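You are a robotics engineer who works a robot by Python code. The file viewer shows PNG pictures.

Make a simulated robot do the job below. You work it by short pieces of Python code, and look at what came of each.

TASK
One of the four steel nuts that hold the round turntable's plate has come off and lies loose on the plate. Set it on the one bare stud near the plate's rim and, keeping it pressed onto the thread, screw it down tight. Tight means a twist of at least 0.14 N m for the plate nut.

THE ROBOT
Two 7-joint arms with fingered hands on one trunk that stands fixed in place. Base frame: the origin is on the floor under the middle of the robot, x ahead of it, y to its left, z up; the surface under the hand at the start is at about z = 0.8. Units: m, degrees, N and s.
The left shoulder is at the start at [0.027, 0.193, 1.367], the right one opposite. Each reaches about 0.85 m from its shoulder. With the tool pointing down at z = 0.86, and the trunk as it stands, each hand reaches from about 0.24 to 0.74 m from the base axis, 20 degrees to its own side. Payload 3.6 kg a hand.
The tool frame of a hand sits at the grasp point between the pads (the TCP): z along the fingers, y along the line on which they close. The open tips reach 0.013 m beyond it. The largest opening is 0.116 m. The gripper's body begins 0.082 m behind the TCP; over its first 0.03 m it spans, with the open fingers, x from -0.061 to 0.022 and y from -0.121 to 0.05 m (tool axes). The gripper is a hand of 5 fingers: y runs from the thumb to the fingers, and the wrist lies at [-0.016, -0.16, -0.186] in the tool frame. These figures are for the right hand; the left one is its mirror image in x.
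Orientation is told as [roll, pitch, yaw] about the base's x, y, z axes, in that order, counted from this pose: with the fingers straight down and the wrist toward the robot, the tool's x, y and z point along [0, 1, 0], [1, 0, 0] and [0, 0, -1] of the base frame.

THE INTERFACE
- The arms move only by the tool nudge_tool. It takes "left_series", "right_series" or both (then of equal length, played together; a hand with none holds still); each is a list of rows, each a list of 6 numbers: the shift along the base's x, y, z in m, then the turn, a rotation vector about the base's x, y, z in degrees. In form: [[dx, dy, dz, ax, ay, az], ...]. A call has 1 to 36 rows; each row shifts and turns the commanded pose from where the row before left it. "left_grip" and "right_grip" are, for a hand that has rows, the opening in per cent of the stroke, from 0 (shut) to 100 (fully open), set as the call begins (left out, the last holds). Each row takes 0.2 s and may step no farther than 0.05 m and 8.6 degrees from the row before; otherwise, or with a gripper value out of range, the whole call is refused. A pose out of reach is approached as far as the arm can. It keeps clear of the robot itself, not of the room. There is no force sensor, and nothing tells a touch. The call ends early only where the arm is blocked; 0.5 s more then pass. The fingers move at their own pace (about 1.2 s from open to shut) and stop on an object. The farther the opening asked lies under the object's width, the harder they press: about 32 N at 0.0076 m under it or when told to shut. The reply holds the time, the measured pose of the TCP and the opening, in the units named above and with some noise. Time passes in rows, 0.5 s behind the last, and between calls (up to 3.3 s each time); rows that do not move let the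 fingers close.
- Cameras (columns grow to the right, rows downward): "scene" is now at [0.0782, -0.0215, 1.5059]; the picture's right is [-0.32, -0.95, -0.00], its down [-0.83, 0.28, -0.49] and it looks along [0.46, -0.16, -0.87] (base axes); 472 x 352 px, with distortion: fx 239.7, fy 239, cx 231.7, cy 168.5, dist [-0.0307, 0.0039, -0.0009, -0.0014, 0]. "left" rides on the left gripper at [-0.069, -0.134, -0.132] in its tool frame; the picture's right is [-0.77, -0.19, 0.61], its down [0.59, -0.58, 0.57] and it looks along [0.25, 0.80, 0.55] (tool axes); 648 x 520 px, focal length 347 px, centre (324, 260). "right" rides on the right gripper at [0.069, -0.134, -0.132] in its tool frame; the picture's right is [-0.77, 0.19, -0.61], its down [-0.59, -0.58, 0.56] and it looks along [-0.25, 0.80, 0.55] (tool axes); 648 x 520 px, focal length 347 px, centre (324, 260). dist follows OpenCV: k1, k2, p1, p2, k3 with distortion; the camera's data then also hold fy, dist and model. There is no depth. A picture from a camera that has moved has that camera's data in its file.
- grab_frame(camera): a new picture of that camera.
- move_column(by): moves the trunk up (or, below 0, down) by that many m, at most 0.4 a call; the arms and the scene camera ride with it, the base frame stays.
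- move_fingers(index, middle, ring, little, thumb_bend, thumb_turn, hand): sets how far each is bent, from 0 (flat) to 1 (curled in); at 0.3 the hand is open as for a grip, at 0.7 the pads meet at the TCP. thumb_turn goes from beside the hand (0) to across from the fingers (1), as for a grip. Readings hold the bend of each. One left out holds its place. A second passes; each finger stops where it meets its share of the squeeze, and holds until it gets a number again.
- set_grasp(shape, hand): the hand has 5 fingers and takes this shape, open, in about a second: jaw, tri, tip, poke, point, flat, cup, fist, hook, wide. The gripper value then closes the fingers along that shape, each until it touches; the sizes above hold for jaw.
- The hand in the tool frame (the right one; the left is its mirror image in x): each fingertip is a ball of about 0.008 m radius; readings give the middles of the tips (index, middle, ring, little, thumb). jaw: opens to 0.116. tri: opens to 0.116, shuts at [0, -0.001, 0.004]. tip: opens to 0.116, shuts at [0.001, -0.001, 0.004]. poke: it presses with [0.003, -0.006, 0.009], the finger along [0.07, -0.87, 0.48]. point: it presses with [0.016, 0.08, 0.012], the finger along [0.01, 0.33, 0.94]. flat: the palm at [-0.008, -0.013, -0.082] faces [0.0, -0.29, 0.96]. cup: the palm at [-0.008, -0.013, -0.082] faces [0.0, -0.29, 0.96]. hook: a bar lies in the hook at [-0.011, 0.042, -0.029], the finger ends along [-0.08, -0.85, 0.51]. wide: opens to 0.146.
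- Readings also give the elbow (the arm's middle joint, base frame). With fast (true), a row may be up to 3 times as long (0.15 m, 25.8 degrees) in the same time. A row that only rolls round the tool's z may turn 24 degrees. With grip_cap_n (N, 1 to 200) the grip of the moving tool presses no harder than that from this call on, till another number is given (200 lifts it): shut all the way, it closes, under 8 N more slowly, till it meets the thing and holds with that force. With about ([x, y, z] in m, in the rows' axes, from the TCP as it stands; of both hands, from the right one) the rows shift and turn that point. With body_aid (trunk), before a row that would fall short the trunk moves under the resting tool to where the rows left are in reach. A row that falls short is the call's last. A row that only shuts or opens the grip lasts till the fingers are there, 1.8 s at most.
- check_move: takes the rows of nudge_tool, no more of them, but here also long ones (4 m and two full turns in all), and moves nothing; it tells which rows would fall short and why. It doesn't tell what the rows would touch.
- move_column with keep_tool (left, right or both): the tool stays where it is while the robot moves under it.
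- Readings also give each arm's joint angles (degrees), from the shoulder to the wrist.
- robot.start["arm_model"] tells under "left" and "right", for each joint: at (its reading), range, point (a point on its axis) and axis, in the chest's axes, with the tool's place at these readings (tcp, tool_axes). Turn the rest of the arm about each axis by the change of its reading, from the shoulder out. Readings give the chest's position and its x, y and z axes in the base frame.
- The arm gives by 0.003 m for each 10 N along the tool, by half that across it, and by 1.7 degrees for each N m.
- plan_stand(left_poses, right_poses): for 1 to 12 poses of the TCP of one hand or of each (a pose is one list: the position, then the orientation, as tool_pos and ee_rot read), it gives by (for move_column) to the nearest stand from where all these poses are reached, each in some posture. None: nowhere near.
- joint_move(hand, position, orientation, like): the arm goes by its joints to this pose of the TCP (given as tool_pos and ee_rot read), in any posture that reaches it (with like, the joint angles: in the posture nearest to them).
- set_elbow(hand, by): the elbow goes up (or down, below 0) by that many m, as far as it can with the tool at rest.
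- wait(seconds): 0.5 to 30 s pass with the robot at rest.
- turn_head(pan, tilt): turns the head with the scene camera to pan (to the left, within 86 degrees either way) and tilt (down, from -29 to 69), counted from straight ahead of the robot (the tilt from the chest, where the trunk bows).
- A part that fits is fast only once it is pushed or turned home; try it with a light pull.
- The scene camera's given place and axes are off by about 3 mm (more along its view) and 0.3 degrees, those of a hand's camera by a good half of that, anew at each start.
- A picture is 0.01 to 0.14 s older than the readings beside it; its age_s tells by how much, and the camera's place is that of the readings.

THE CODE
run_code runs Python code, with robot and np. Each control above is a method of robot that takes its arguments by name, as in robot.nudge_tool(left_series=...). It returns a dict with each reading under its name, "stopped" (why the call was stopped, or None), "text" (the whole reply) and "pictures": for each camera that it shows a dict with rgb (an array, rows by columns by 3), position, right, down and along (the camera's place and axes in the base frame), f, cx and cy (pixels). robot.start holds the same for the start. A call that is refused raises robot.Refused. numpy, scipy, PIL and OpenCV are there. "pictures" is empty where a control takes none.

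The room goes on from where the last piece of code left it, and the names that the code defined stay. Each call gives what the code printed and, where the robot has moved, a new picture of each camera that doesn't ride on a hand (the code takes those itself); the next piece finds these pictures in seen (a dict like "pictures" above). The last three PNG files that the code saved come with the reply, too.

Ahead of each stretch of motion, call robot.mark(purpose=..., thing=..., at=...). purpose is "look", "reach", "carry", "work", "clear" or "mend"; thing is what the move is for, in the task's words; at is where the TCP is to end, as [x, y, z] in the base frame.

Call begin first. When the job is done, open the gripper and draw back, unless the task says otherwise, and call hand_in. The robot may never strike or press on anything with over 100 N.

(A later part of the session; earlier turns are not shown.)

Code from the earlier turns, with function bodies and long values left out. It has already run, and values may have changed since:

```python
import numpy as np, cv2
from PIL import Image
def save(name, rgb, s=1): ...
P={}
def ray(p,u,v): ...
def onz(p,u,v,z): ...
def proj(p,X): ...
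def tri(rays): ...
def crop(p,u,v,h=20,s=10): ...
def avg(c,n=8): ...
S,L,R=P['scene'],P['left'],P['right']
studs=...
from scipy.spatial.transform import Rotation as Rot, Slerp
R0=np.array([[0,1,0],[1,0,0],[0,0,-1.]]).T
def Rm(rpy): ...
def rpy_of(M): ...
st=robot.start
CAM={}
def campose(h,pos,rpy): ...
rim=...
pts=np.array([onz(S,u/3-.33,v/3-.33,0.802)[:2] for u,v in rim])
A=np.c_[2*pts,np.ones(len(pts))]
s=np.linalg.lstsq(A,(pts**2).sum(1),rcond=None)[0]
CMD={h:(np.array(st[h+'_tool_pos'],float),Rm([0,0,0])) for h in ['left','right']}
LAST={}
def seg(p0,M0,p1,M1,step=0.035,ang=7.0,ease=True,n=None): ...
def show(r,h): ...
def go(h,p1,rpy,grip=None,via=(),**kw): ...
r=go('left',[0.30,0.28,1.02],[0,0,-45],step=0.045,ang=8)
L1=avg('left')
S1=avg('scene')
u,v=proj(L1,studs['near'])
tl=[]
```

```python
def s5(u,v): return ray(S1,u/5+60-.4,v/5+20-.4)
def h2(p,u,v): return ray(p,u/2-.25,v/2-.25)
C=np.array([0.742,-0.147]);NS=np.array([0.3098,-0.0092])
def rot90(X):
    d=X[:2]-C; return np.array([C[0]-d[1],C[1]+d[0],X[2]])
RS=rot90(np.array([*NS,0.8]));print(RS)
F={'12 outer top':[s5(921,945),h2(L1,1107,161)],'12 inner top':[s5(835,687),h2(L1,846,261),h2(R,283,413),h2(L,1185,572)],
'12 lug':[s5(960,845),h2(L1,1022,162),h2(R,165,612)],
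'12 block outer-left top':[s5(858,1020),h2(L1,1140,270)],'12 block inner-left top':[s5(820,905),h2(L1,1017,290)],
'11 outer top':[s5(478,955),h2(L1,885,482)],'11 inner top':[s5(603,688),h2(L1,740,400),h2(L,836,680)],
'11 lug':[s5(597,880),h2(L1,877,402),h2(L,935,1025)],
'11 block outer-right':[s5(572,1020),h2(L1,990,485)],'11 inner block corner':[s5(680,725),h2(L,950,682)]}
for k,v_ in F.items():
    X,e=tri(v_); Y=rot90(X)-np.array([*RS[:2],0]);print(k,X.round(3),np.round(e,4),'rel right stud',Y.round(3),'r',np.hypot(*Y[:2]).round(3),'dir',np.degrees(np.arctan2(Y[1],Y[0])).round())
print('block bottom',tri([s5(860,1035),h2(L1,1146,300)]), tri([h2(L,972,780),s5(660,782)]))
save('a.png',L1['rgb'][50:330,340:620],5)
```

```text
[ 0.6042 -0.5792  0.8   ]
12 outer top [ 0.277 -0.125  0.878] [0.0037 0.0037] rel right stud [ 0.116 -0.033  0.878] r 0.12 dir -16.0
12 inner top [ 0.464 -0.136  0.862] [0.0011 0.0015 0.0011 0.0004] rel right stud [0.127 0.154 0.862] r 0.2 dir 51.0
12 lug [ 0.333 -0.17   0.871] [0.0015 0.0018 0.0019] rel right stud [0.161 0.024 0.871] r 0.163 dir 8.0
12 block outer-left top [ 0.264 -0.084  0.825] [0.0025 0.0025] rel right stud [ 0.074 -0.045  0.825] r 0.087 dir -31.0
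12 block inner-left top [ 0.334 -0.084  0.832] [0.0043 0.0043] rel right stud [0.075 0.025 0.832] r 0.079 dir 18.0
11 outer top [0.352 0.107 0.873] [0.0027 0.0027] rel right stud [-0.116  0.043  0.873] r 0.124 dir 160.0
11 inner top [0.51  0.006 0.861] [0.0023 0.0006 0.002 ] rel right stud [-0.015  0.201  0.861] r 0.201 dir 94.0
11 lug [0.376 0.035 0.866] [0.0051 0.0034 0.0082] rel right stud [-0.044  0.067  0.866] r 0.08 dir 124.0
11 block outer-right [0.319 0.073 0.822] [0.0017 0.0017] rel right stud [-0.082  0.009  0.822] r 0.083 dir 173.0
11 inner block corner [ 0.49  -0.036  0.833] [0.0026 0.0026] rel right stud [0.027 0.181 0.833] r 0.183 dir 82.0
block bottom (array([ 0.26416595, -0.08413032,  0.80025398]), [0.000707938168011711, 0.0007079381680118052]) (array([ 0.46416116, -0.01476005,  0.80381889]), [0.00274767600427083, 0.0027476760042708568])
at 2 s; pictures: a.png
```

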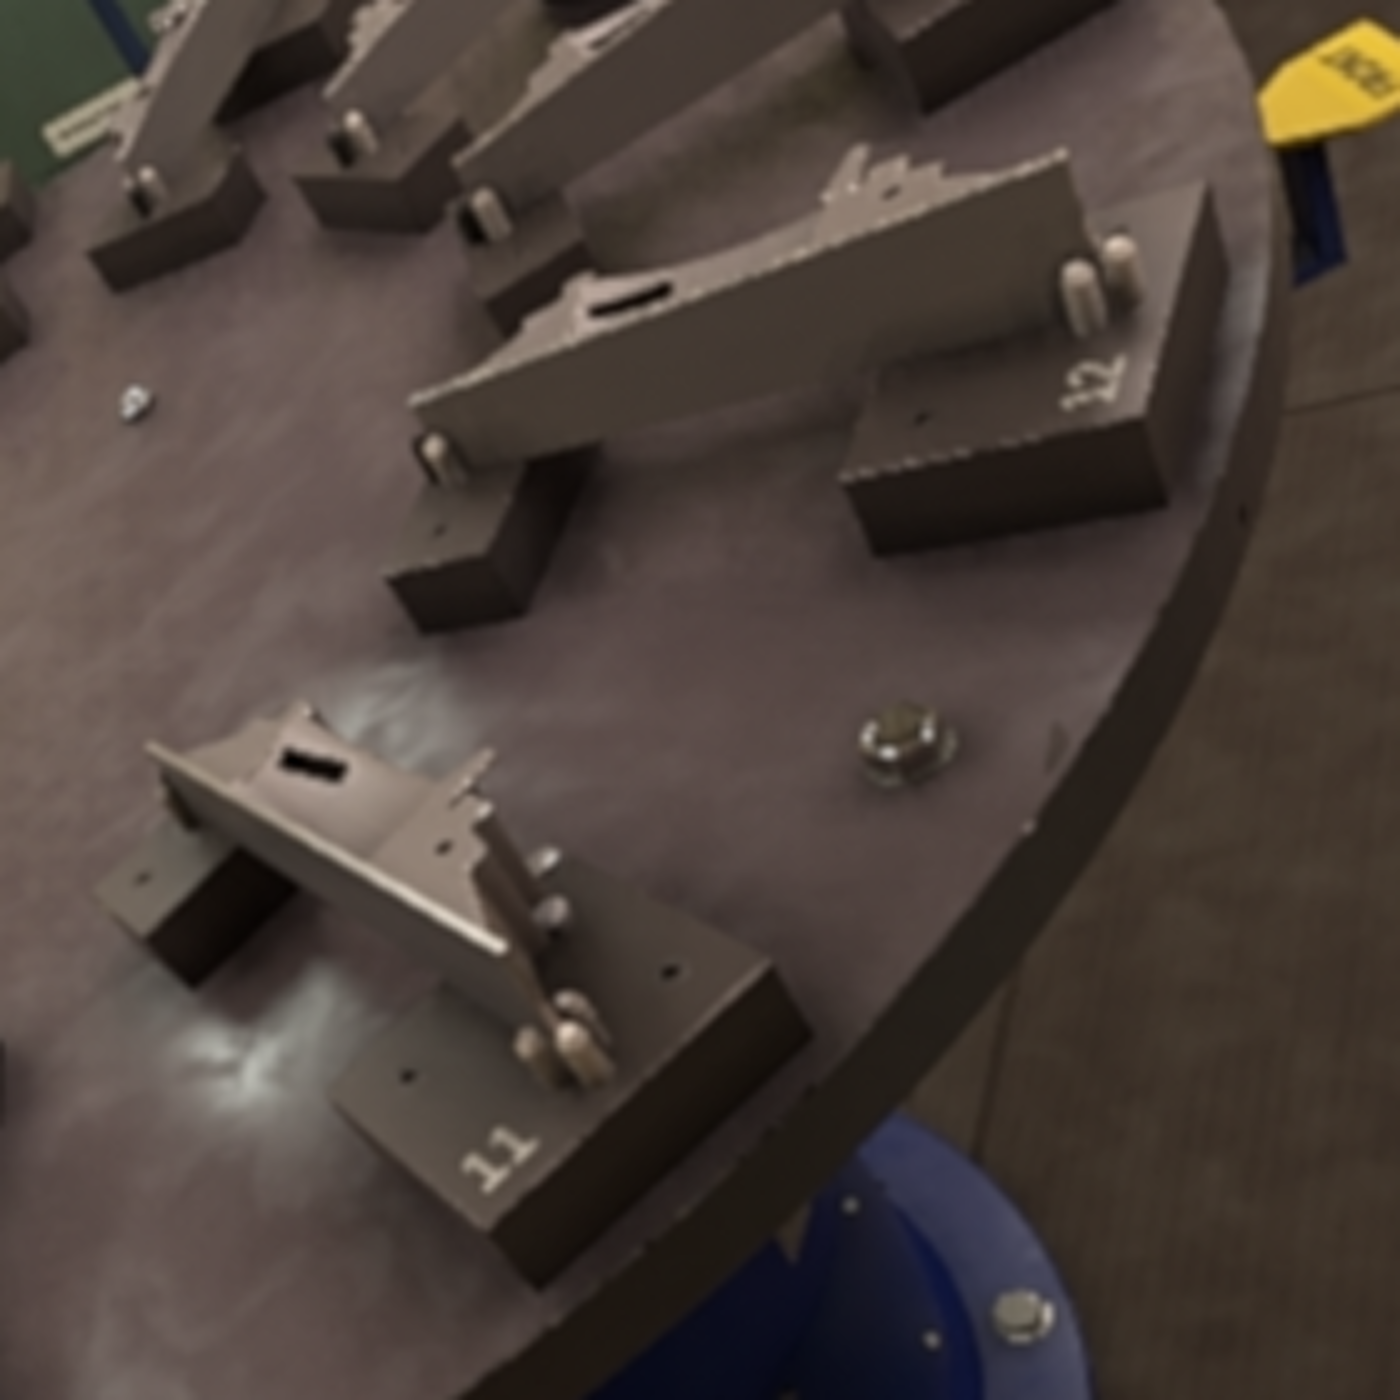

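```python
robot.mark(purpose='reach',thing='loose plate nut',at=[0.6975,-0.2964,0.813])
print(robot.check_move(right_series=[[0.675-0.3145,0.0037,0.93-1.0154,0,0,-15]])['text'])
r=go('right',[0.675,-0.292,0.93],[0,0,-15],grip=35,step=0.045)
R1=avg('right');S2=avg('scene')
N0=np.array([0.6975,-0.2964,0.807])
u,v=proj(R1,N0);print(u,v,proj(R1,RS))
save('a.png',R1['rgb'],2);Image.fromarray(crop(R1,u,v,30,14)).save('z.png')
```

```text
every row is in reach
right fingertips at the last pose, as now bent (base frame): [[0.741, -0.3, 0.924], [0.736, -0.319, 0.924], [0.732, -0.336, 0.929], [0.728, -0.351, 0.95], [0.61, -0.275, 0.925]]
t 5.6 stopped None {'tool_pos': [0.6736, -0.292, 0.9304], 'ee_rot': [0.2, 0.0, -14.9], 'gripper_width': 0.0418, 'shape': 'jaw', 'bend': [0.56, 0.56, 0.56, 0.56, 0.55, 1.0], 'fingertips': [[0.0087, 0.0271, 0.0047], [-0.0096, 0.0285, 0.0038], [-0.0271, 0.0287, -0.0001], [-0.044, 0.0319, -0.0173], [-0.0007, -0.0295, 0.0049]], 'joint angles': [33.3, 17.9, -1.7, 60.0, 1.4, -46.5, 23.7], 'elbow': [0.2283, -0.2653, 1.1348]} chest [0.005, -0.0001, 1.3673]
234.1601816706863 375.2894683364154 [471.78174296 543.6384232 ]
at 6 s; pictures: scene, a.png, z.png
```

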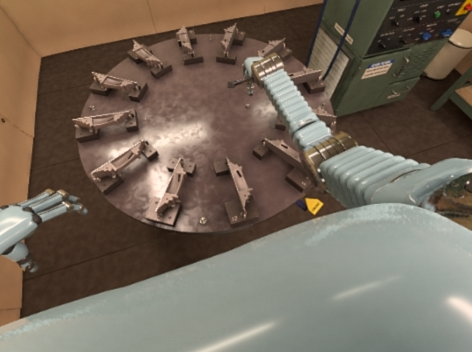

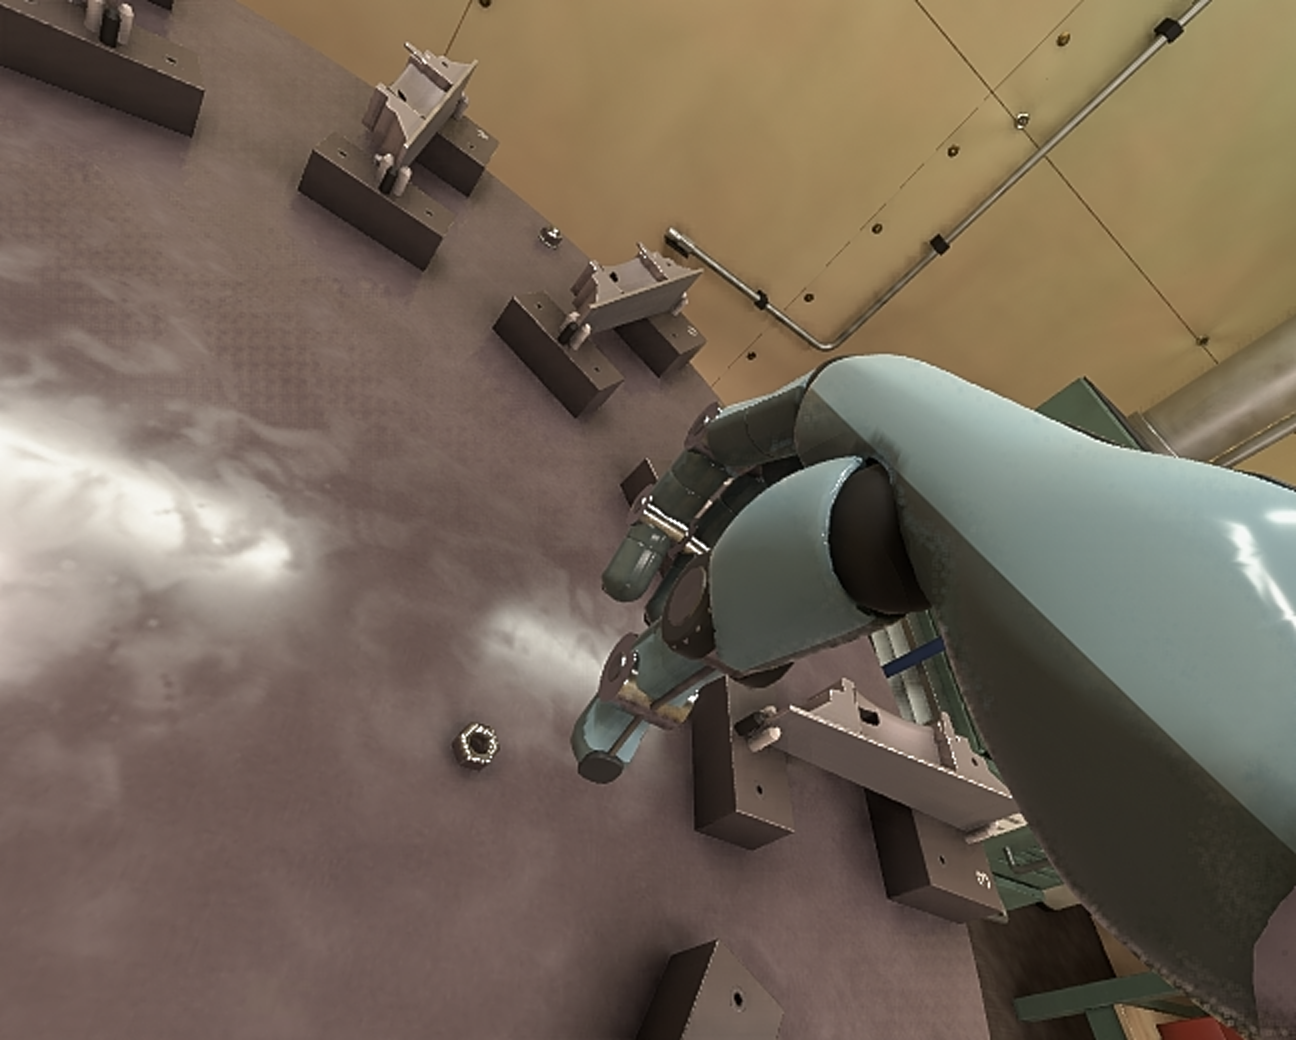

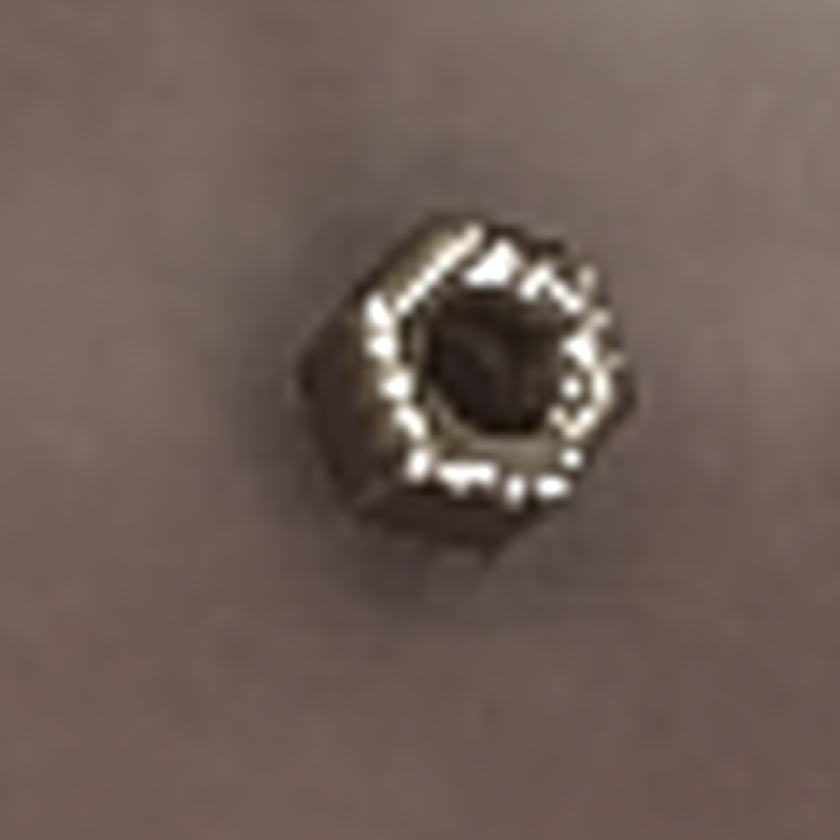

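```python
from scipy.optimize import least_squares
def cp(u0,v0,h,s,pts): return np.array(pts)/s+np.array([u0-h,v0-h])
top=cp(u,v,30,14,[(478,222),(590,268),(632,395),(555,500),(412,470),(366,305)])
bot=cp(u,v,30,14,[(490,555),(355,512),(300,372)])
print([onz(R1,*q,0.811).round(4) for q in top])
def hexpts(x,y,z,a,af):
    t=np.radians(a-60*np.arange(6));r=af/np.sqrt(3)
    return np.c_[x+r*np.cos(t),y+r*np.sin(t),np.full(6,z)]
def res(q,zp):
    return np.r_[(proj(R1,hexpts(q[0],q[1],zp+q[4],q[2],q[3]))-top).ravel(),(proj(R1,hexpts(q[0],q[1],zp,q[2],q[3]))[3:]-bot).ravel()]
for zp in [0.799,0.801,0.803]:
    s=least_squares(res,[0.6975,-0.2964,20,0.018,0.01],args=(zp,),x_scale=[.001,.001,3,.001,.001]);print(zp,s.x.round(4),np.abs(s.fun).max())
c=top.mean(0)
print(tri([ray(R1,*c),ray(R,292.7,222.6)]),tri([ray(R1,*c),ray(R,292.7,222.6),ray(L,574.7,119.2),ray(L1,366.9,130.0)]))
def hexdraw(p,x,y,z,a,af,hh,h=30,s=14,extra=()):
    u,v=proj(p,[x,y,z+hh/2]);im=crop(p,u,v,h,s).copy()
    for zz,col in [(z,(0,255,255)),(z+hh,(255,0,0))]:
        q=((proj(p,hexpts(x,y,zz,a,af))-[u-h,v-h])*s).round().astype(np.int32);cv2.polylines(im,[q],True,col,1)
    return im
q=least_squares(res,[0.6975,-0.2964,20,0.018,0.01],args=(0.801,),x_scale=[.001,.001,3,.001,.001]).x
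Image.fromarray(np.vstack([np.hstack([hexdraw(p,q[0],q[1],0.801,q[2],q[3],q[4],18,16) for p in ps]) for ps in [(R1,R),(L,L1)]])).save('z.png')
```

```text
[array([ 0.7083, -0.2962,  0.811 ]), array([ 0.7077, -0.3037,  0.811 ]), array([ 0.7008, -0.3076,  0.811 ]), array([ 0.6932, -0.3038,  0.811 ]), array([ 0.6924, -0.2948,  0.811 ]), array([ 0.7012, -0.2902,  0.811 ])]
0.799 [ 7.0260e-01 -3.0100e-01  2.9172e+01  1.5300e-02  8.3000e-03] 1.1322455141292096
0.801 [ 7.0150e-01 -3.0020e-01  2.9172e+01  1.5200e-02  8.2000e-03] 1.13224539599301
0.803 [ 7.0040e-01 -2.9930e-01  2.9172e+01  1.5100e-02  8.2000e-03] 1.1322452528329165
(array([ 0.70019676, -0.29797313,  0.81020713]), [0.0015827996558548934, 0.0015827996558547882]) (array([ 0.7001521 , -0.29877245,  0.80852977]), [0.0019220984510360454, 0.002146102767374181, 0.0006802970488247437, 0.002127964347577796])
at 6 s; pictures: z.png
```

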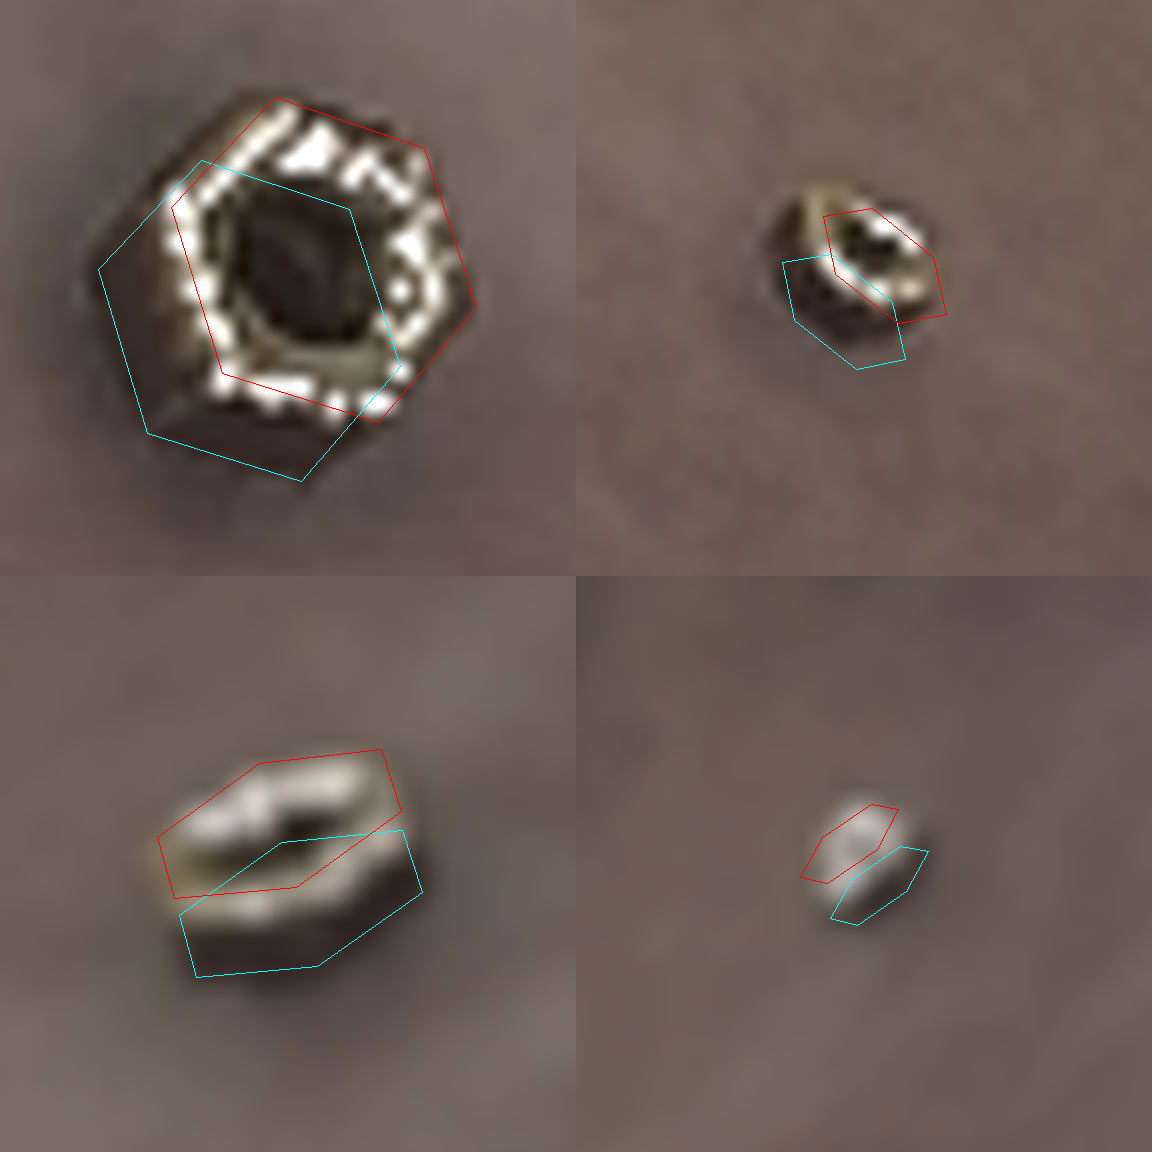

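```python
robot.mark(purpose='reach',thing='loose plate nut (elbow up and trunk down for reach)',at=[0.700,-0.299,0.813])
r=robot.set_elbow(hand='right',by=0.10);show(r,'right')
r=robot.move_column(by=-0.18,keep_tool='both');print(r['text'])
```

```text
t 7.4 stopped None {'tool_pos': [0.6759, -0.2912, 0.9288], 'ee_rot': [0.2, -0.1, -15.0], 'gripper_width': 0.0418, 'shape': 'jaw', 'bend': [0.56, 0.56, 0.56, 0.56, 0.55, 1.0], 'fingertips': [[0.0087, 0.0271, 0.0047], [-0.0096, 0.0285, 0.0038], [-0.0271, 0.0287, -0.0001], [-0.044, 0.0319, -0.0173], [-0.0007, -0.0295, 0.0049]], 'joint angles': [48.6, 43.2, -62.8, 60.4, 21.6, -39.2, 70.9], 'elbow': [0.2646, -0.3524, 1.2274]} chest [0.0049, -0.0001, 1.368]
time: 10.7
left_tool_pos: [0.2982, 0.2817, 1.0218]
left_ee_rot: [0.0, -0.2, -45.0]
left_gripper_width: 0.1157
left_shape: jaw
left_bend: [0.3, 0.3, 0.3, 0.3, 0.3, 0.98]
left_fingertips: [[-0.0089, 0.0661, 0.0051], [0.0092, 0.0656, 0.0051], [0.0282, 0.0667, 0.0001], [0.044, 0.0662, -0.0196], [-0.0005, -0.0666, 0.0033]]
left_joint angles: [-54.5, 73.6, 58.9, 137.8, 115.0, -49.7, -32.3]
left_elbow: [-0.0828, 0.4807, 1.1926]
right_tool_pos: [0.6764, -0.2918, 0.9317]
right_ee_rot: [0.2, -0.1, -14.9]
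right_gripper_width: 0.0418
right_shape: jaw
right_bend: [0.56, 0.56, 0.56, 0.56, 0.55, 1.0]
right_fingertips: [[0.0087, 0.0271, 0.0047], [-0.0096, 0.0285, 0.0038], [-0.0271, 0.0287, -0.0001], [-0.044, 0.0319, -0.0173], [-0.0007, -0.0295, 0.0049]]
right_joint angles: [60.9, 63.8, -57.4, 90.6, 37.6, -59.9, 66.6]
right_elbow: [0.2719, -0.4175, 1.1408]
trunk travel left (down, up): [-0.38, 0.383]
chest position: [0.0282, -0.0002, 1.1885]
chest axes: [[0.9958, 0.0, -0.0917], [0.0, 1.0, 0.0], [0.0917, 0.0, 0.9958]]
head pan, tilt: [-18.7, 60.7]
at 11 s; pictures: scene
```

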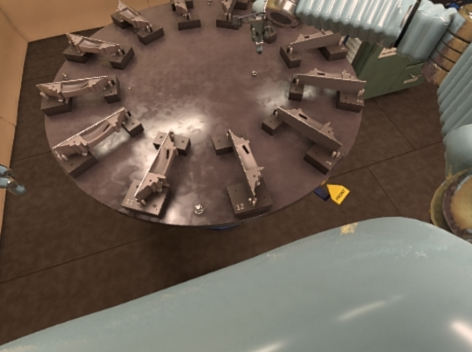

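```python
S3=avg('scene');R2=avg('right')
save('a.png',S3['rgb'][0:180,180:400],6)
print(proj(S3,RS),proj(S3,[0.700,-0.299,0.806]))
for yaw in range(-120,41,10):
    d=np.array([0.604,-0.579,0.815])-CMD['right'][0]
    t=robot.check_move(right_series=[[*d,0,0,yaw+15]])['text']
    print(yaw,t.split('\n')[0][:200])
```

```text
[344.48254275  74.97684521] [254.46651352  72.61598706]
-120 right hand would fall short: row 1 (row 1: the arm is stretched; short by 0.07 m and 23.0 degrees; the last pose is in reach with the trunk moved by -0.2 m; with body_aid the robot looks for a place f
-110 right hand would fall short: row 1 (row 1: the arm is stretched; short by 0.048 m and 15.0 degrees; the last pose is in reach with the trunk moved by -0.1 m; with body_aid the robot looks for a place 
-100 right hand would fall short: row 1 (row 1: the arm is stretched; short by 0.024 m and 7.0 degrees; the last pose is in reach with the trunk moved by -0.15 m; with body_aid the robot looks for a place 
-90 every row is in reach
-80 every row is in reach
-70 every row is in reach
-60 every row is in reach
-50 every row is in reach
-40 every row is in reach
-30 every row is in reach
-20 every row is in reach
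-10 every row is in reach
0 every row is in reach
10 right hand would fall short: row 1 (row 1: the arm is stretched; short by 0.007 m and 1.0 degrees; the last pose is in reach with the trunk moved by -0.15 m; with body_aid the robot looks for a place 
20 right hand would fall short: row 1 (row 1: the arm is stretched; short by 0.034 m and 4.0 degrees; the last pose is in reach with the trunk moved by -0.1 m; with body_aid the robot looks for a place f
30 right hand would fall short: row 1 (row 1: the arm is stretched; short by 0.057 m and 8.0 degrees; the last pose is in reach with the trunk moved by -0.2 m; with body_aid the robot looks for a place f
40 right hand would fall short: row 1 (row 1: the arm is stretched; short by 0.078 m and 14.0 degrees; no clear posture reaches the last pose from here; with body_aid the robot looks for a place from whi
at 11 s; pictures: scene, a.png
```

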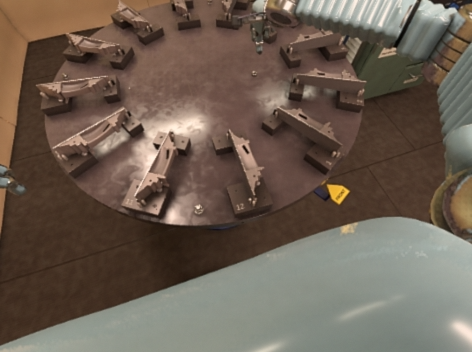

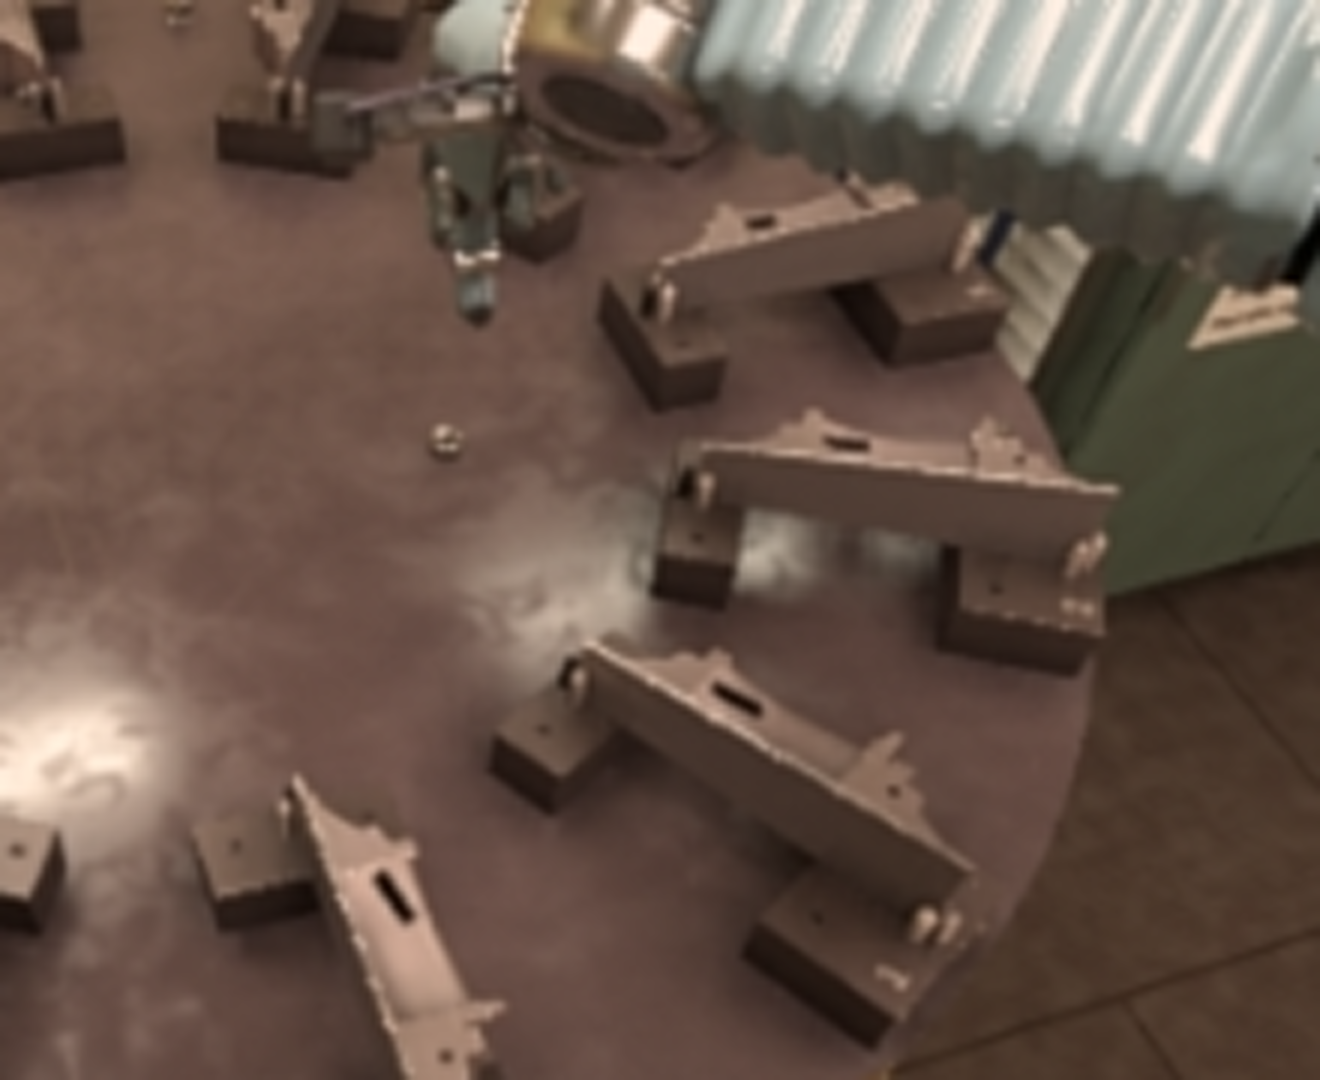

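```python
r=robot.move_column(by=-0.15,keep_tool='right');print(r['text'])
CMD['right']=(np.array(r['right_tool_pos']),Rm([0,0,-15]))
for yaw in [-120,-110,-105,-100,10,15,20,25,30]:
    d=np.array([0.604,-0.579,0.815])-CMD['right'][0]
    t=robot.check_move(right_series=[[*d,0,0,yaw+15]])['text']
    print(yaw,t.split('\n')[0][:200])
R3=avg('right');S4=avg('scene')
save('a.png',S4['rgb'],3)
```

```text
time: 13.6
left_tool_pos: [0.2975, 0.2818, 0.8714]
left_ee_rot: [0.0, 0.2, -45.1]
left_gripper_width: 0.1157
left_shape: jaw
left_bend: [0.3, 0.3, 0.3, 0.3, 0.3, 0.98]
left_fingertips: [[-0.0089, 0.0661, 0.0051], [0.0092, 0.0656, 0.0051], [0.0282, 0.0667, 0.0001], [0.044, 0.0662, -0.0196], [-0.0005, -0.0666, 0.0033]]
left_joint angles: [-31.4, 53.7, 62.8, 143.5, 110.6, -73.4, -26.7]
left_elbow: [-0.0621, 0.4482, 0.9308]
right_tool_pos: [0.6774, -0.292, 0.9305]
right_ee_rot: [0.2, -0.1, -14.9]
right_gripper_width: 0.0418
right_shape: jaw
right_bend: [0.56, 0.56, 0.56, 0.56, 0.55, 1.0]
right_fingertips: [[0.0087, 0.0271, 0.0047], [-0.0096, 0.0285, 0.0038], [-0.0271, 0.0287, -0.0001], [-0.044, 0.0319, -0.0173], [-0.0007, -0.0295, 0.0049]]
right_joint angles: [77.4, 77.7, -47.4, 103.4, 53.5, -75.4, 60.8]
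right_elbow: [0.2933, -0.444, 1.0628]
trunk travel left (down, up): [-0.23, 0.533]
chest position: [0.071, 0.0001, 1.0376]
chest axes: [[0.9719, 0.0, -0.2355], [0.0, 1.0, 0.0], [0.2355, 0.0, 0.9719]]
head pan, tilt: [-18.7, 60.7]
-120 right hand would fall short: row 1 (row 1: the arm is stretched; short by 0.003 m and 1.0 degrees; the last pose is in reach with the trunk moved by -0.15 m; with body_aid the robot looks for a place 
-110 every row is in reach
-105 every row is in reach
-100 every row is in reach
10 every row is in reach
15 every row is in reach
20 every row is in reach
25 every row is in reach
30 every row is in reach
at 14 s; pictures: scene, a.png
```

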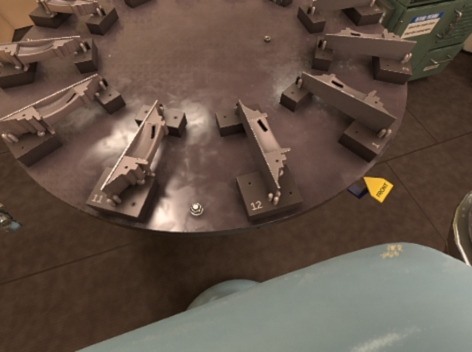

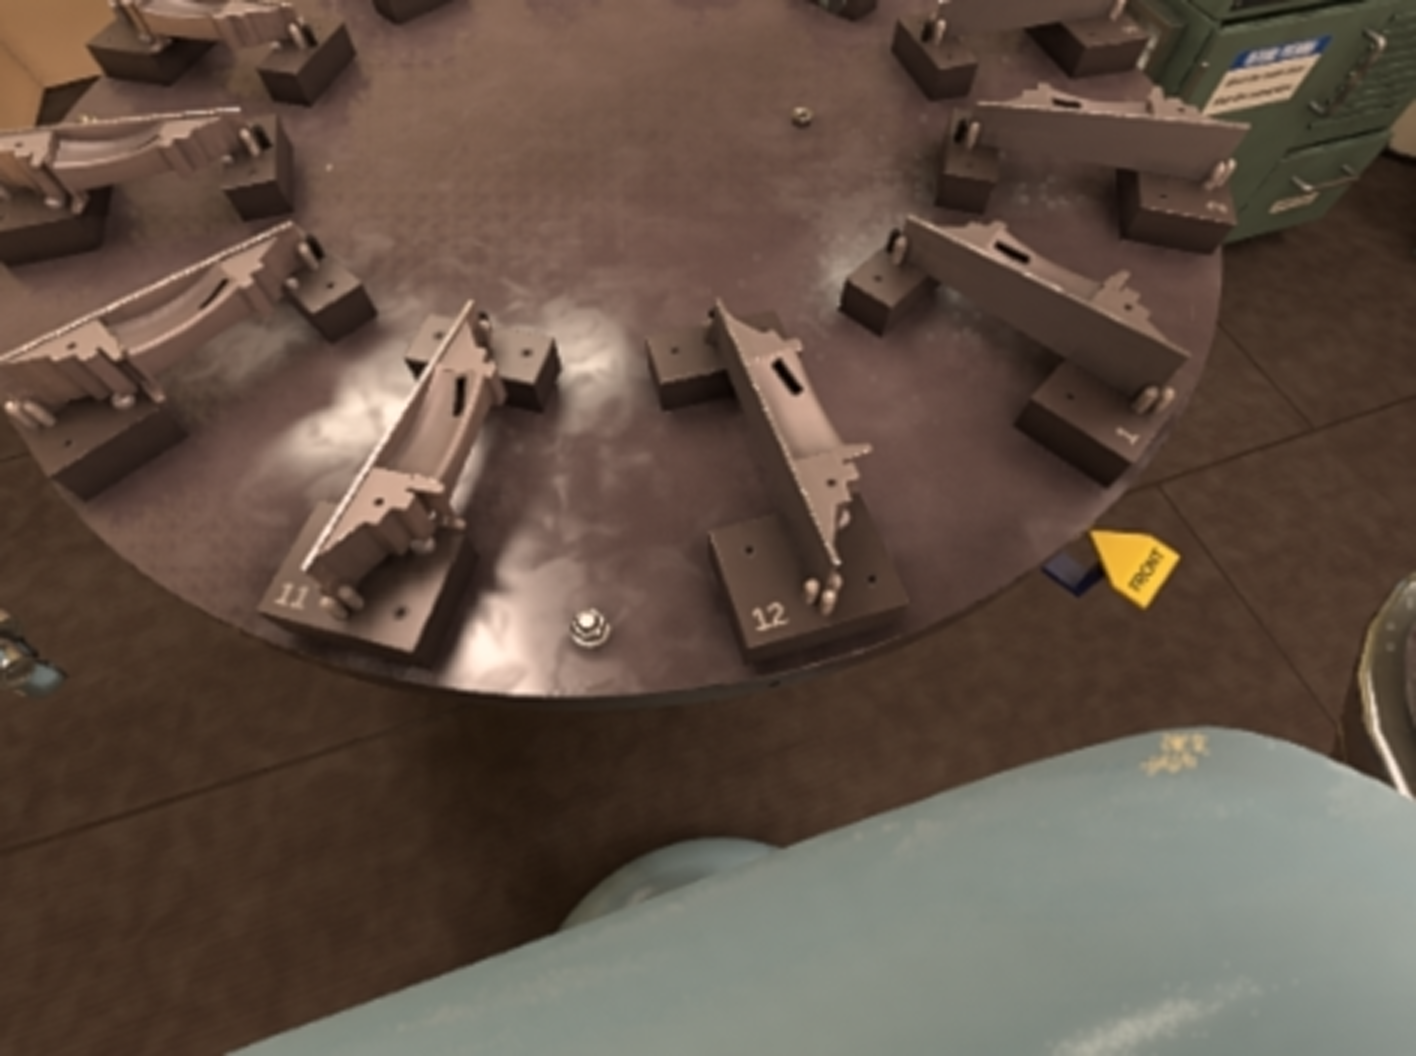

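```python
print(tri([ray(S4,801/3-.33,116/3-.33),ray(S3,180+445/6-.42,441/6-.42),ray(S,742.5/3-.33,318/3-.33),ray(L1,366.9,130.3),ray(L,574.7,120.5),ray(R1,237.7,372.8)]))
robot.mark(purpose='reach',thing='loose plate nut',at=[0.700,-0.299,0.813])
r=go('right',[0.700,-0.299,0.85],[0,0,-1],step=0.03)
R4=avg('right')
u,v=proj(R4,[0.7,-0.299,0.805])
save('a.png',R4['rgb'],2);Image.fromarray(np.hstack([crop(R4,u,v,25,14),hexdraw(R4,0.7015,-0.3002,0.801,29,0.0156,0.0082,25,14)])).save('z.png');print(u,v)
```

```text
(array([ 0.69975636, -0.29770618,  0.80563743]), [0.0029474453560283114, 0.0013593646780603547, 0.0012460558988587325, 0.0014449814698259745, 0.0017741452183206688, 0.002044570873607744])
t 15.1 stopped None {'tool_pos': [0.6985, -0.2992, 0.8512], 'ee_rot': [0.2, 0.0, -1.3], 'gripper_width': 0.0418, 'shape': 'jaw', 'bend': [0.56, 0.56, 0.56, 0.56, 0.55, 1.0], 'fingertips': [[0.0087, 0.0271, 0.0047], [-0.0096, 0.0285, 0.0038], [-0.0271, 0.0287, -0.0001], [-0.044, 0.0319, -0.0173], [-0.0007, -0.0295, 0.0049]], 'joint angles': [67.2, 76.9, -48.4, 96.3, 55.9, -54.2, 45.5], 'elbow': [0.2812, -0.4509, 1.0266]} chest [0.0707, 0.0002, 1.0376]
277.1067792643155 357.01833126527947
at 15 s; pictures: scene, a.png, z.png
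```

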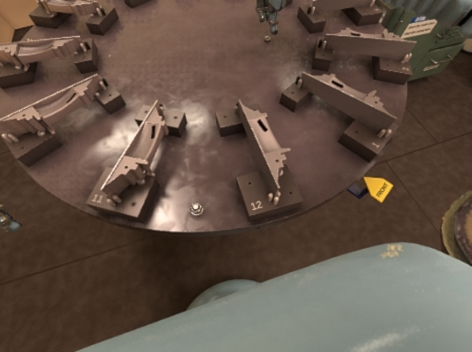

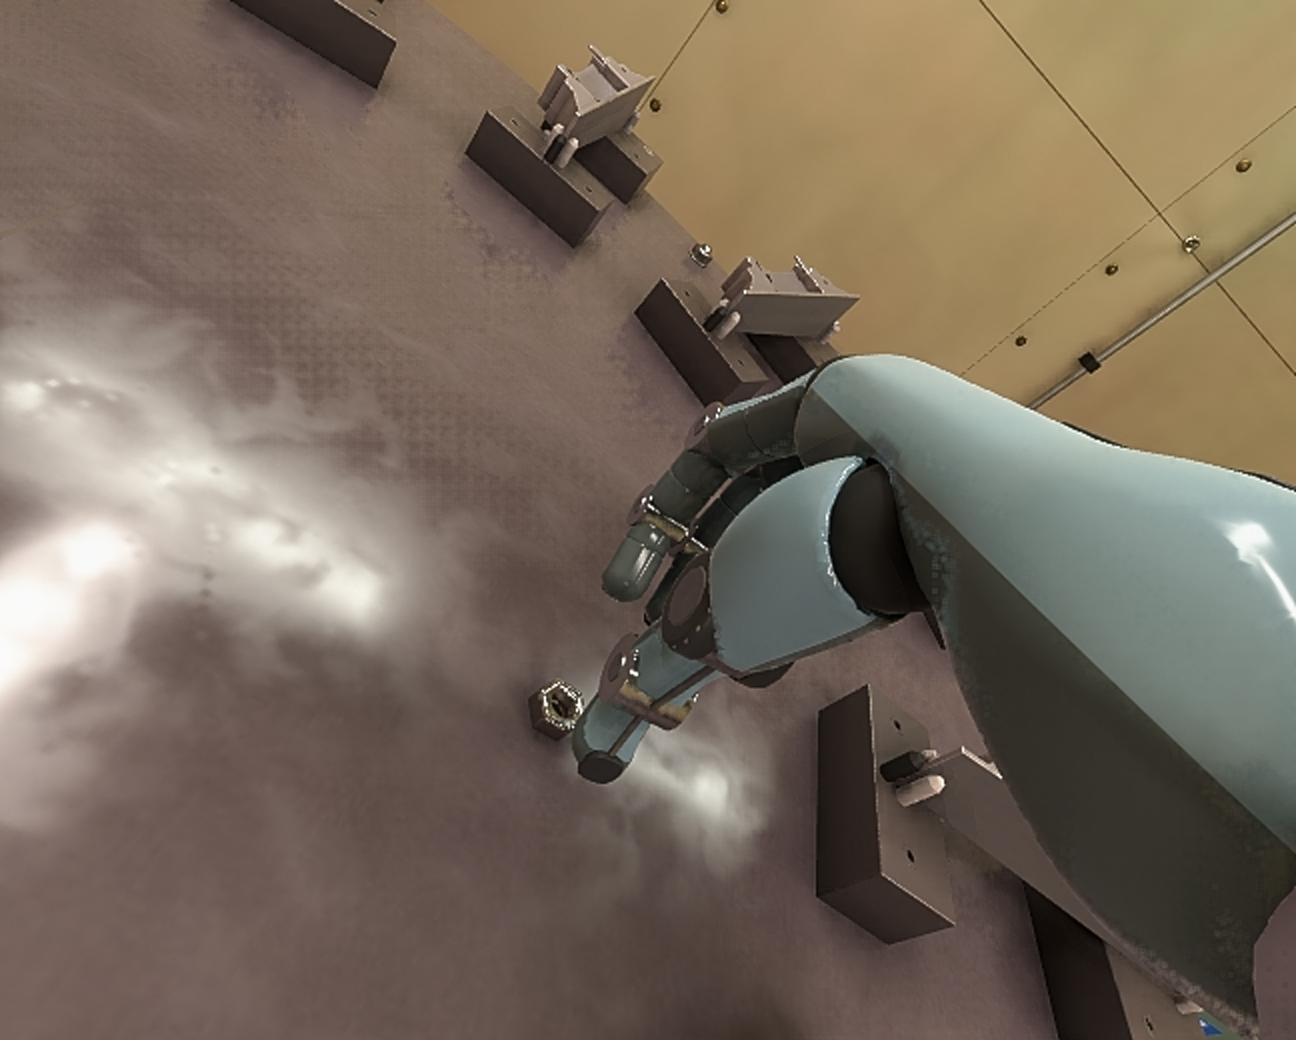

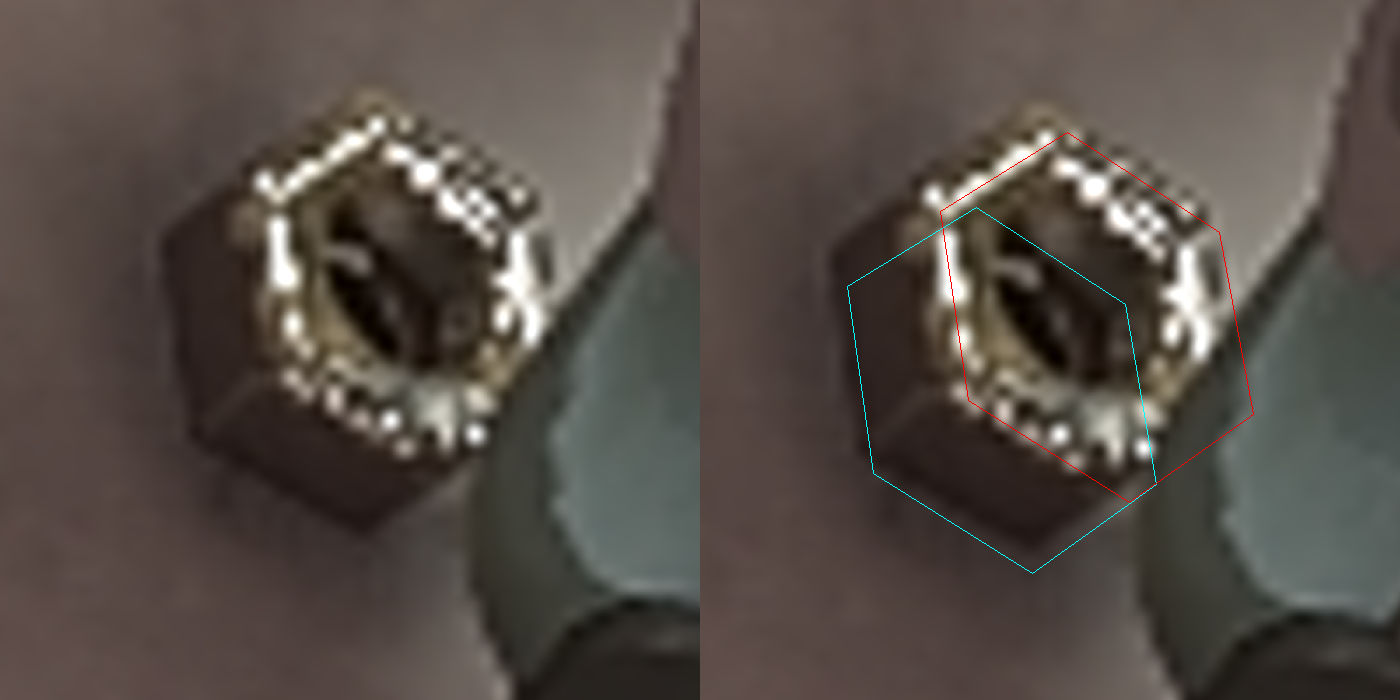

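```python
top4=cp(u,v,25,14,[(375,95),(535,195),(560,375),(435,468),(272,368),(245,180)])
bot4=cp(u,v,25,14,[(362,537),(190,437),(158,243)])
def fit(views,fix=None):
    def res(q):
        o=[]
        for p,t,b,it in views:
            o.append((proj(p,hexpts(q[0],q[1],q[5]+q[4],q[2],q[3]))[it]-t[it]).ravel()); o.append((proj(p,hexpts(q[0],q[1],q[5],q[2],q[3]))[3:]-b).ravel())
        if fix is not None:o.append([(q[5]-fix)*1e5])
        return np.concatenate(o)
    s=least_squares(res,[0.7,-0.299,29,0.016,0.008,0.801],x_scale=[.001,.001,3,.001,.001,.001]);return s.x.round(4),np.abs(s.fun).max().round(2)
print(fit([(R4,top4,bot4,[0,1,3,4,5])],0.801))
print(fit([(R4,top4,bot4,[0,1,3,4,5]),(R1,top,bot,list(range(6)))]))
r=LAST['r']
im=cv2.resize(R4['rgb'][240:420,240:420],None,fx=6,fy=6,interpolation=cv2.INTER_CUBIC)
tc={**CAM['right'],'f':346.6,'cx':324.,'cy':260.}
for t in r['right_fingertips']:
    a=proj(tc,t);d=(np.array(t)-tc['position'])@tc['along']
    cv2.circle(im,tuple(((a-240+.5)*6).astype(int)),int(0.008*346.6/d*6),(255,0,0),1)
Image.fromarray(im).save('z.png')
# features shared by the hand pictures
sift=cv2.SIFT_create(contrastThreshold=0.015)
def feats(p):
    g=cv2.cvtColor(cv2.resize(p['rgb'],None,fx=2,fy=2,interpolation=cv2.INTER_CUBIC),cv2.COLOR_RGB2GRAY)
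    k,d=sift.detectAndCompute(g,None);return np.array([q.pt for q in k])/2-0.25,d
def match(p1,p2,tol=0.004):
    k1,d1=feats(p1);k2,d2=feats(p2);out=[]
    for m,n in cv2.BFMatcher().knnMatch(d1,d2,k=2):
        if m.distance<0.8*n.distance:
            a,b=k1[m.queryIdx],k2[m.trainIdx]
            if np.linalg.norm(a-b)<3: continue
            X,e=tri([ray(p1,*a),ray(p2,*b)]);dd=(X-p1['position'])@p1['along']
            if dd>0.1 and e[0]/dd<tol*2: out.append((a,b,X))
    return out
for a,b in [(R1,R4),(R3,R4),(R,R1)]:
    m=match(a,b);Z=np.array([x[2] for x in m]);print(len(m),np.sort(Z[(Z[:,0]<1.2)][:,2]).round(3))
```

```text
(array([ 7.02500e-01, -2.99200e-01,  2.97222e+01,  1.61000e-02,
        7.30000e-03,  8.01000e-01]), np.float64(0.48))
(array([ 6.99600e-01, -2.98100e-01,  2.94897e+01,  1.55000e-02,
        7.50000e-03,  8.04900e-01]), np.float64(2.13))
89 [0.758 0.785 0.789 0.793 0.804 0.805 0.806 0.811 0.811 0.814 0.815 0.816
 0.816 0.816 0.825 0.826 0.83  0.831 0.832 0.832 0.832 0.833 0.834 0.835
 0.836 0.838 0.838 0.845 0.845 0.846 0.847 0.847 0.848 0.849 0.85  0.851
 0.863 0.865 0.867 0.867 0.867 0.868 0.869 0.871 0.871 0.872 0.872 0.873
 0.875 0.877 0.924]
86 [0.758 0.79  0.793 0.795 0.799 0.806 0.806 0.806 0.808 0.81  0.811 0.811
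 0.813 0.815 0.815 0.815 0.817 0.822 0.823 0.828 0.83  0.831 0.831 0.832
 0.832 0.833 0.834 0.834 0.835 0.835 0.835 0.836 0.846 0.846 0.847 0.849
 0.85  0.851 0.853 0.855 0.862 0.863 0.863 0.863 0.864 0.864 0.865 0.866
 0.866 0.868 0.87  0.875 0.884 0.957]
56 [0.427 0.487 0.57  0.781 0.816 0.816 0.816 0.837 0.857 0.859 0.86  0.864
 0.868 0.868 0.87  0.872 0.88  0.883 0.891 0.895 0.954 1.021]
at 15 s; pictures: z.png
```

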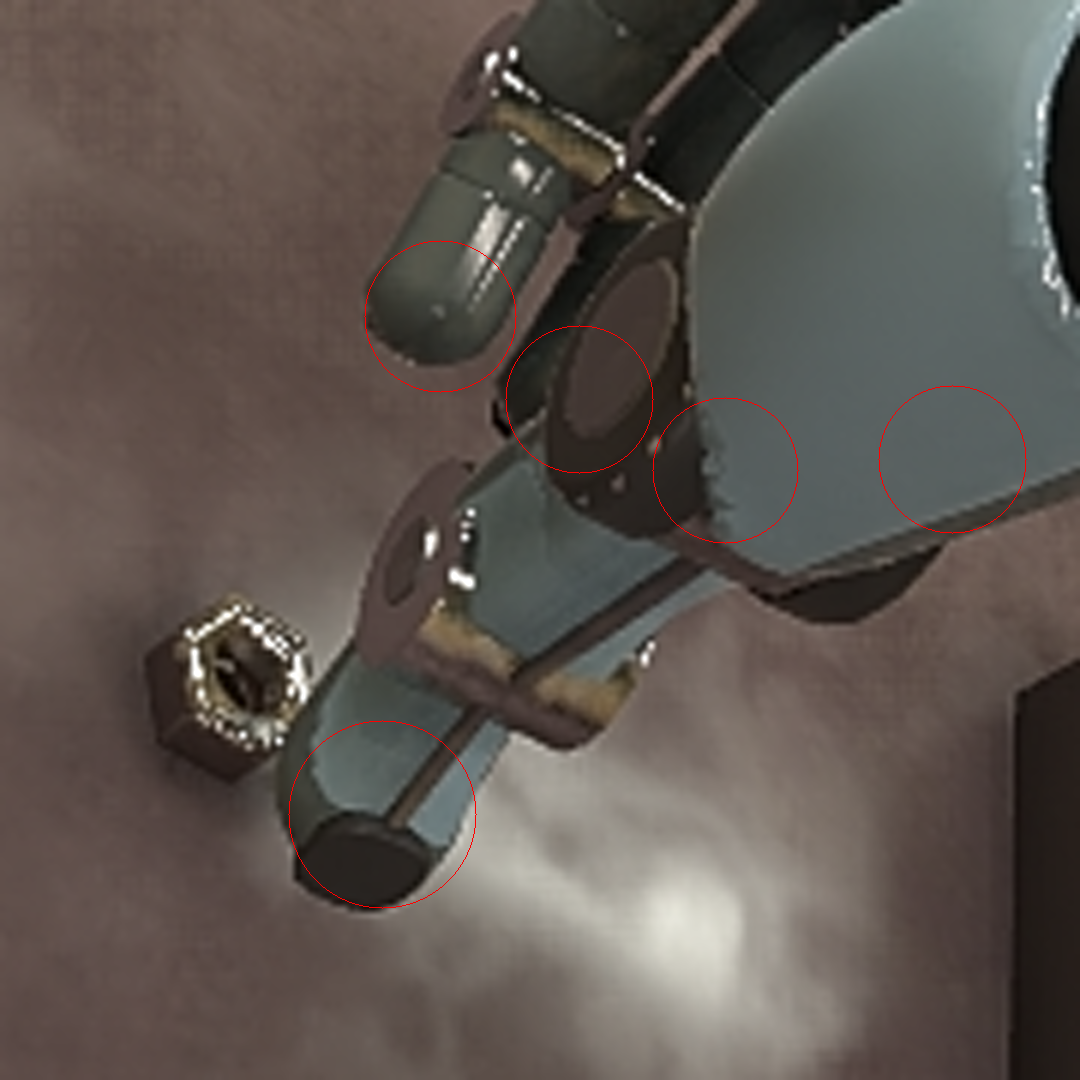

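```python
from scipy.sparse import lil_matrix
def adj(p,m,e=None):
    # m: mount error in camera axes (mm, deg); e: pose error in base axes (mm) and camera axes (deg)
    A=np.c_[p['right'],p['down'],p['along']]
    U,_,Vt=np.linalg.svd(A);A=U@Vt
    q=dict(p);pos=np.array(p['position'])+A@np.array(m[:3])*1e-3
    B=A@Rot.from_rotvec(m[3:6],degrees=True).as_matrix()
    if e is not None:
        W=Rot.from_rotvec(e[3:6],degrees=True).as_matrix()
        piv=p.get('tcp',p['position']);pos=piv+W@(pos-piv)+np.array(e[:3])*1e-3;B=W@B
    q.update(position=pos,right=B[:,0],down=B[:,1],along=B[:,2]);return q
def tcp_of(p,h='right'):
    c=CAM[h];A=np.c_[p['right'],p['down'],p['along']];B=np.c_[c['right'],c['down'],c['along']]
    M=A@np.linalg.inv(B);return p['position']-M@c['position'],M
PIC={'R':R,'R1':R1,'R3':R3,'R4':R4,'S':S,'S1':S1,'S3':S3,'S4':S4,'L':L,'L1':L1}
for k,p in PIC.items():
    if k[0]=='R': p['tcp']=tcp_of(p)[0]
    if k[0]=='L': p['tcp']=tcp_of(p,'left')[0]
def tracks(pairs):
    T=[]
    for a,b in pairs:
        m=match(PIC[a],PIC[b]);seen_=set()
        for x,y,X in m:
            key=tuple(np.round(x))
            if key in seen_ or X[2]<-0.05 or np.linalg.norm(X)>4: continue
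            seen_.add(key);T.append(({a:x,b:y},X))
        print(a,b,len(seen_),end='; ')
    return T
T=tracks([('R1','R4'),('R3','R4'),('R','R1'),('R','R4'),('S1','S3'),('S3','S4'),('S','S3'),('S1','S4'),('L','R'),('L','R1'),('L1','S4'),('R','S4'),('L','S4'),('L','L1')])
def d2(x): return np.array(x)/2-.25
def d3(x): return np.array(x)/3-.33
# block corners on the plate, picked by hand
PL=[{'R1':d2((753,849)),'R4':d2((890,943)),'S4':d3((928,98))},
    {'R1':d2((695,829)),'R4':d2((817,896))},
    {'R1':d2((423,270)),'R4':d2((575,247))},
    {'R1':d2((298,190)),'R4':d2((465,154))},
    {'R1':d2((193,136)),'R4':d2((377,88))},
    {'R1':d2((493,328)),'R4':d2((635,313))},
    {'R':d2((285,553)),'S4':d3((782,345))},
    {'R':d2((140,458)),'S4':d3((662,409)),'L':d2((1157,742))},
    {'R':d2((411,948)),'S4':d3((1107,484))},
    {'R':d2((416,611)),'S4':d3((881,333))},
    {'L1':d2((1146,300)),'S4':d3((752,664))},
    {'L':d2((972,780)),'S4':d3((541,411))}]
for o in PL:
    X,e=tri([ray(PIC[k],*v_) for k,v_ in o.items()]);print(list(o),X.round(4),np.round(e,4))
```

```text
R1 R4 76; R3 R4 81; R R1 51; R R4 38; S1 S3 171; S3 S4 168; S S3 123; S1 S4 53; L R 14; L R1 11; L1 S4 12; R S4 22; L S4 13; L L1 15; ['R1', 'R4', 'S4'] [ 0.673  -0.4139  0.8296] [0.0128 0.0072 0.0195]
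['R1', 'R4'] [ 0.6963 -0.423   0.8005] [0.0001 0.0001]
['R1', 'R4'] [ 1.0156 -0.2056  0.8056] [0.0007 0.0007]
['R1', 'R4'] [ 1.0194 -0.1209  0.8045] [0.0001 0.0001]
['R1', 'R4'] [ 1.0049 -0.0658  0.8064] [0. 0.]
['R1', 'R4'] [ 1.0014 -0.2612  0.8036] [0.0001 0.0001]
['R', 'S4'] [ 0.4434 -0.1768  0.8118] [0.0104 0.0104]
['R', 'S4', 'L'] [ 0.4401 -0.0909  0.7999] [0.0002 0.0006 0.0006]
['R', 'S4'] [ 0.3019 -0.3378  0.7914] [0.0007 0.0007]
['R', 'S4'] [ 0.4563 -0.2542  0.7981] [0.0003 0.0003]
['L1', 'S4'] [ 0.2645 -0.0855  0.7991] [0.0007 0.0007]
['L', 'S4'] [ 0.463  -0.0164  0.8011] [0.0001 0.0001]
at 15 s; pictures: none, as the robot has not moved
```

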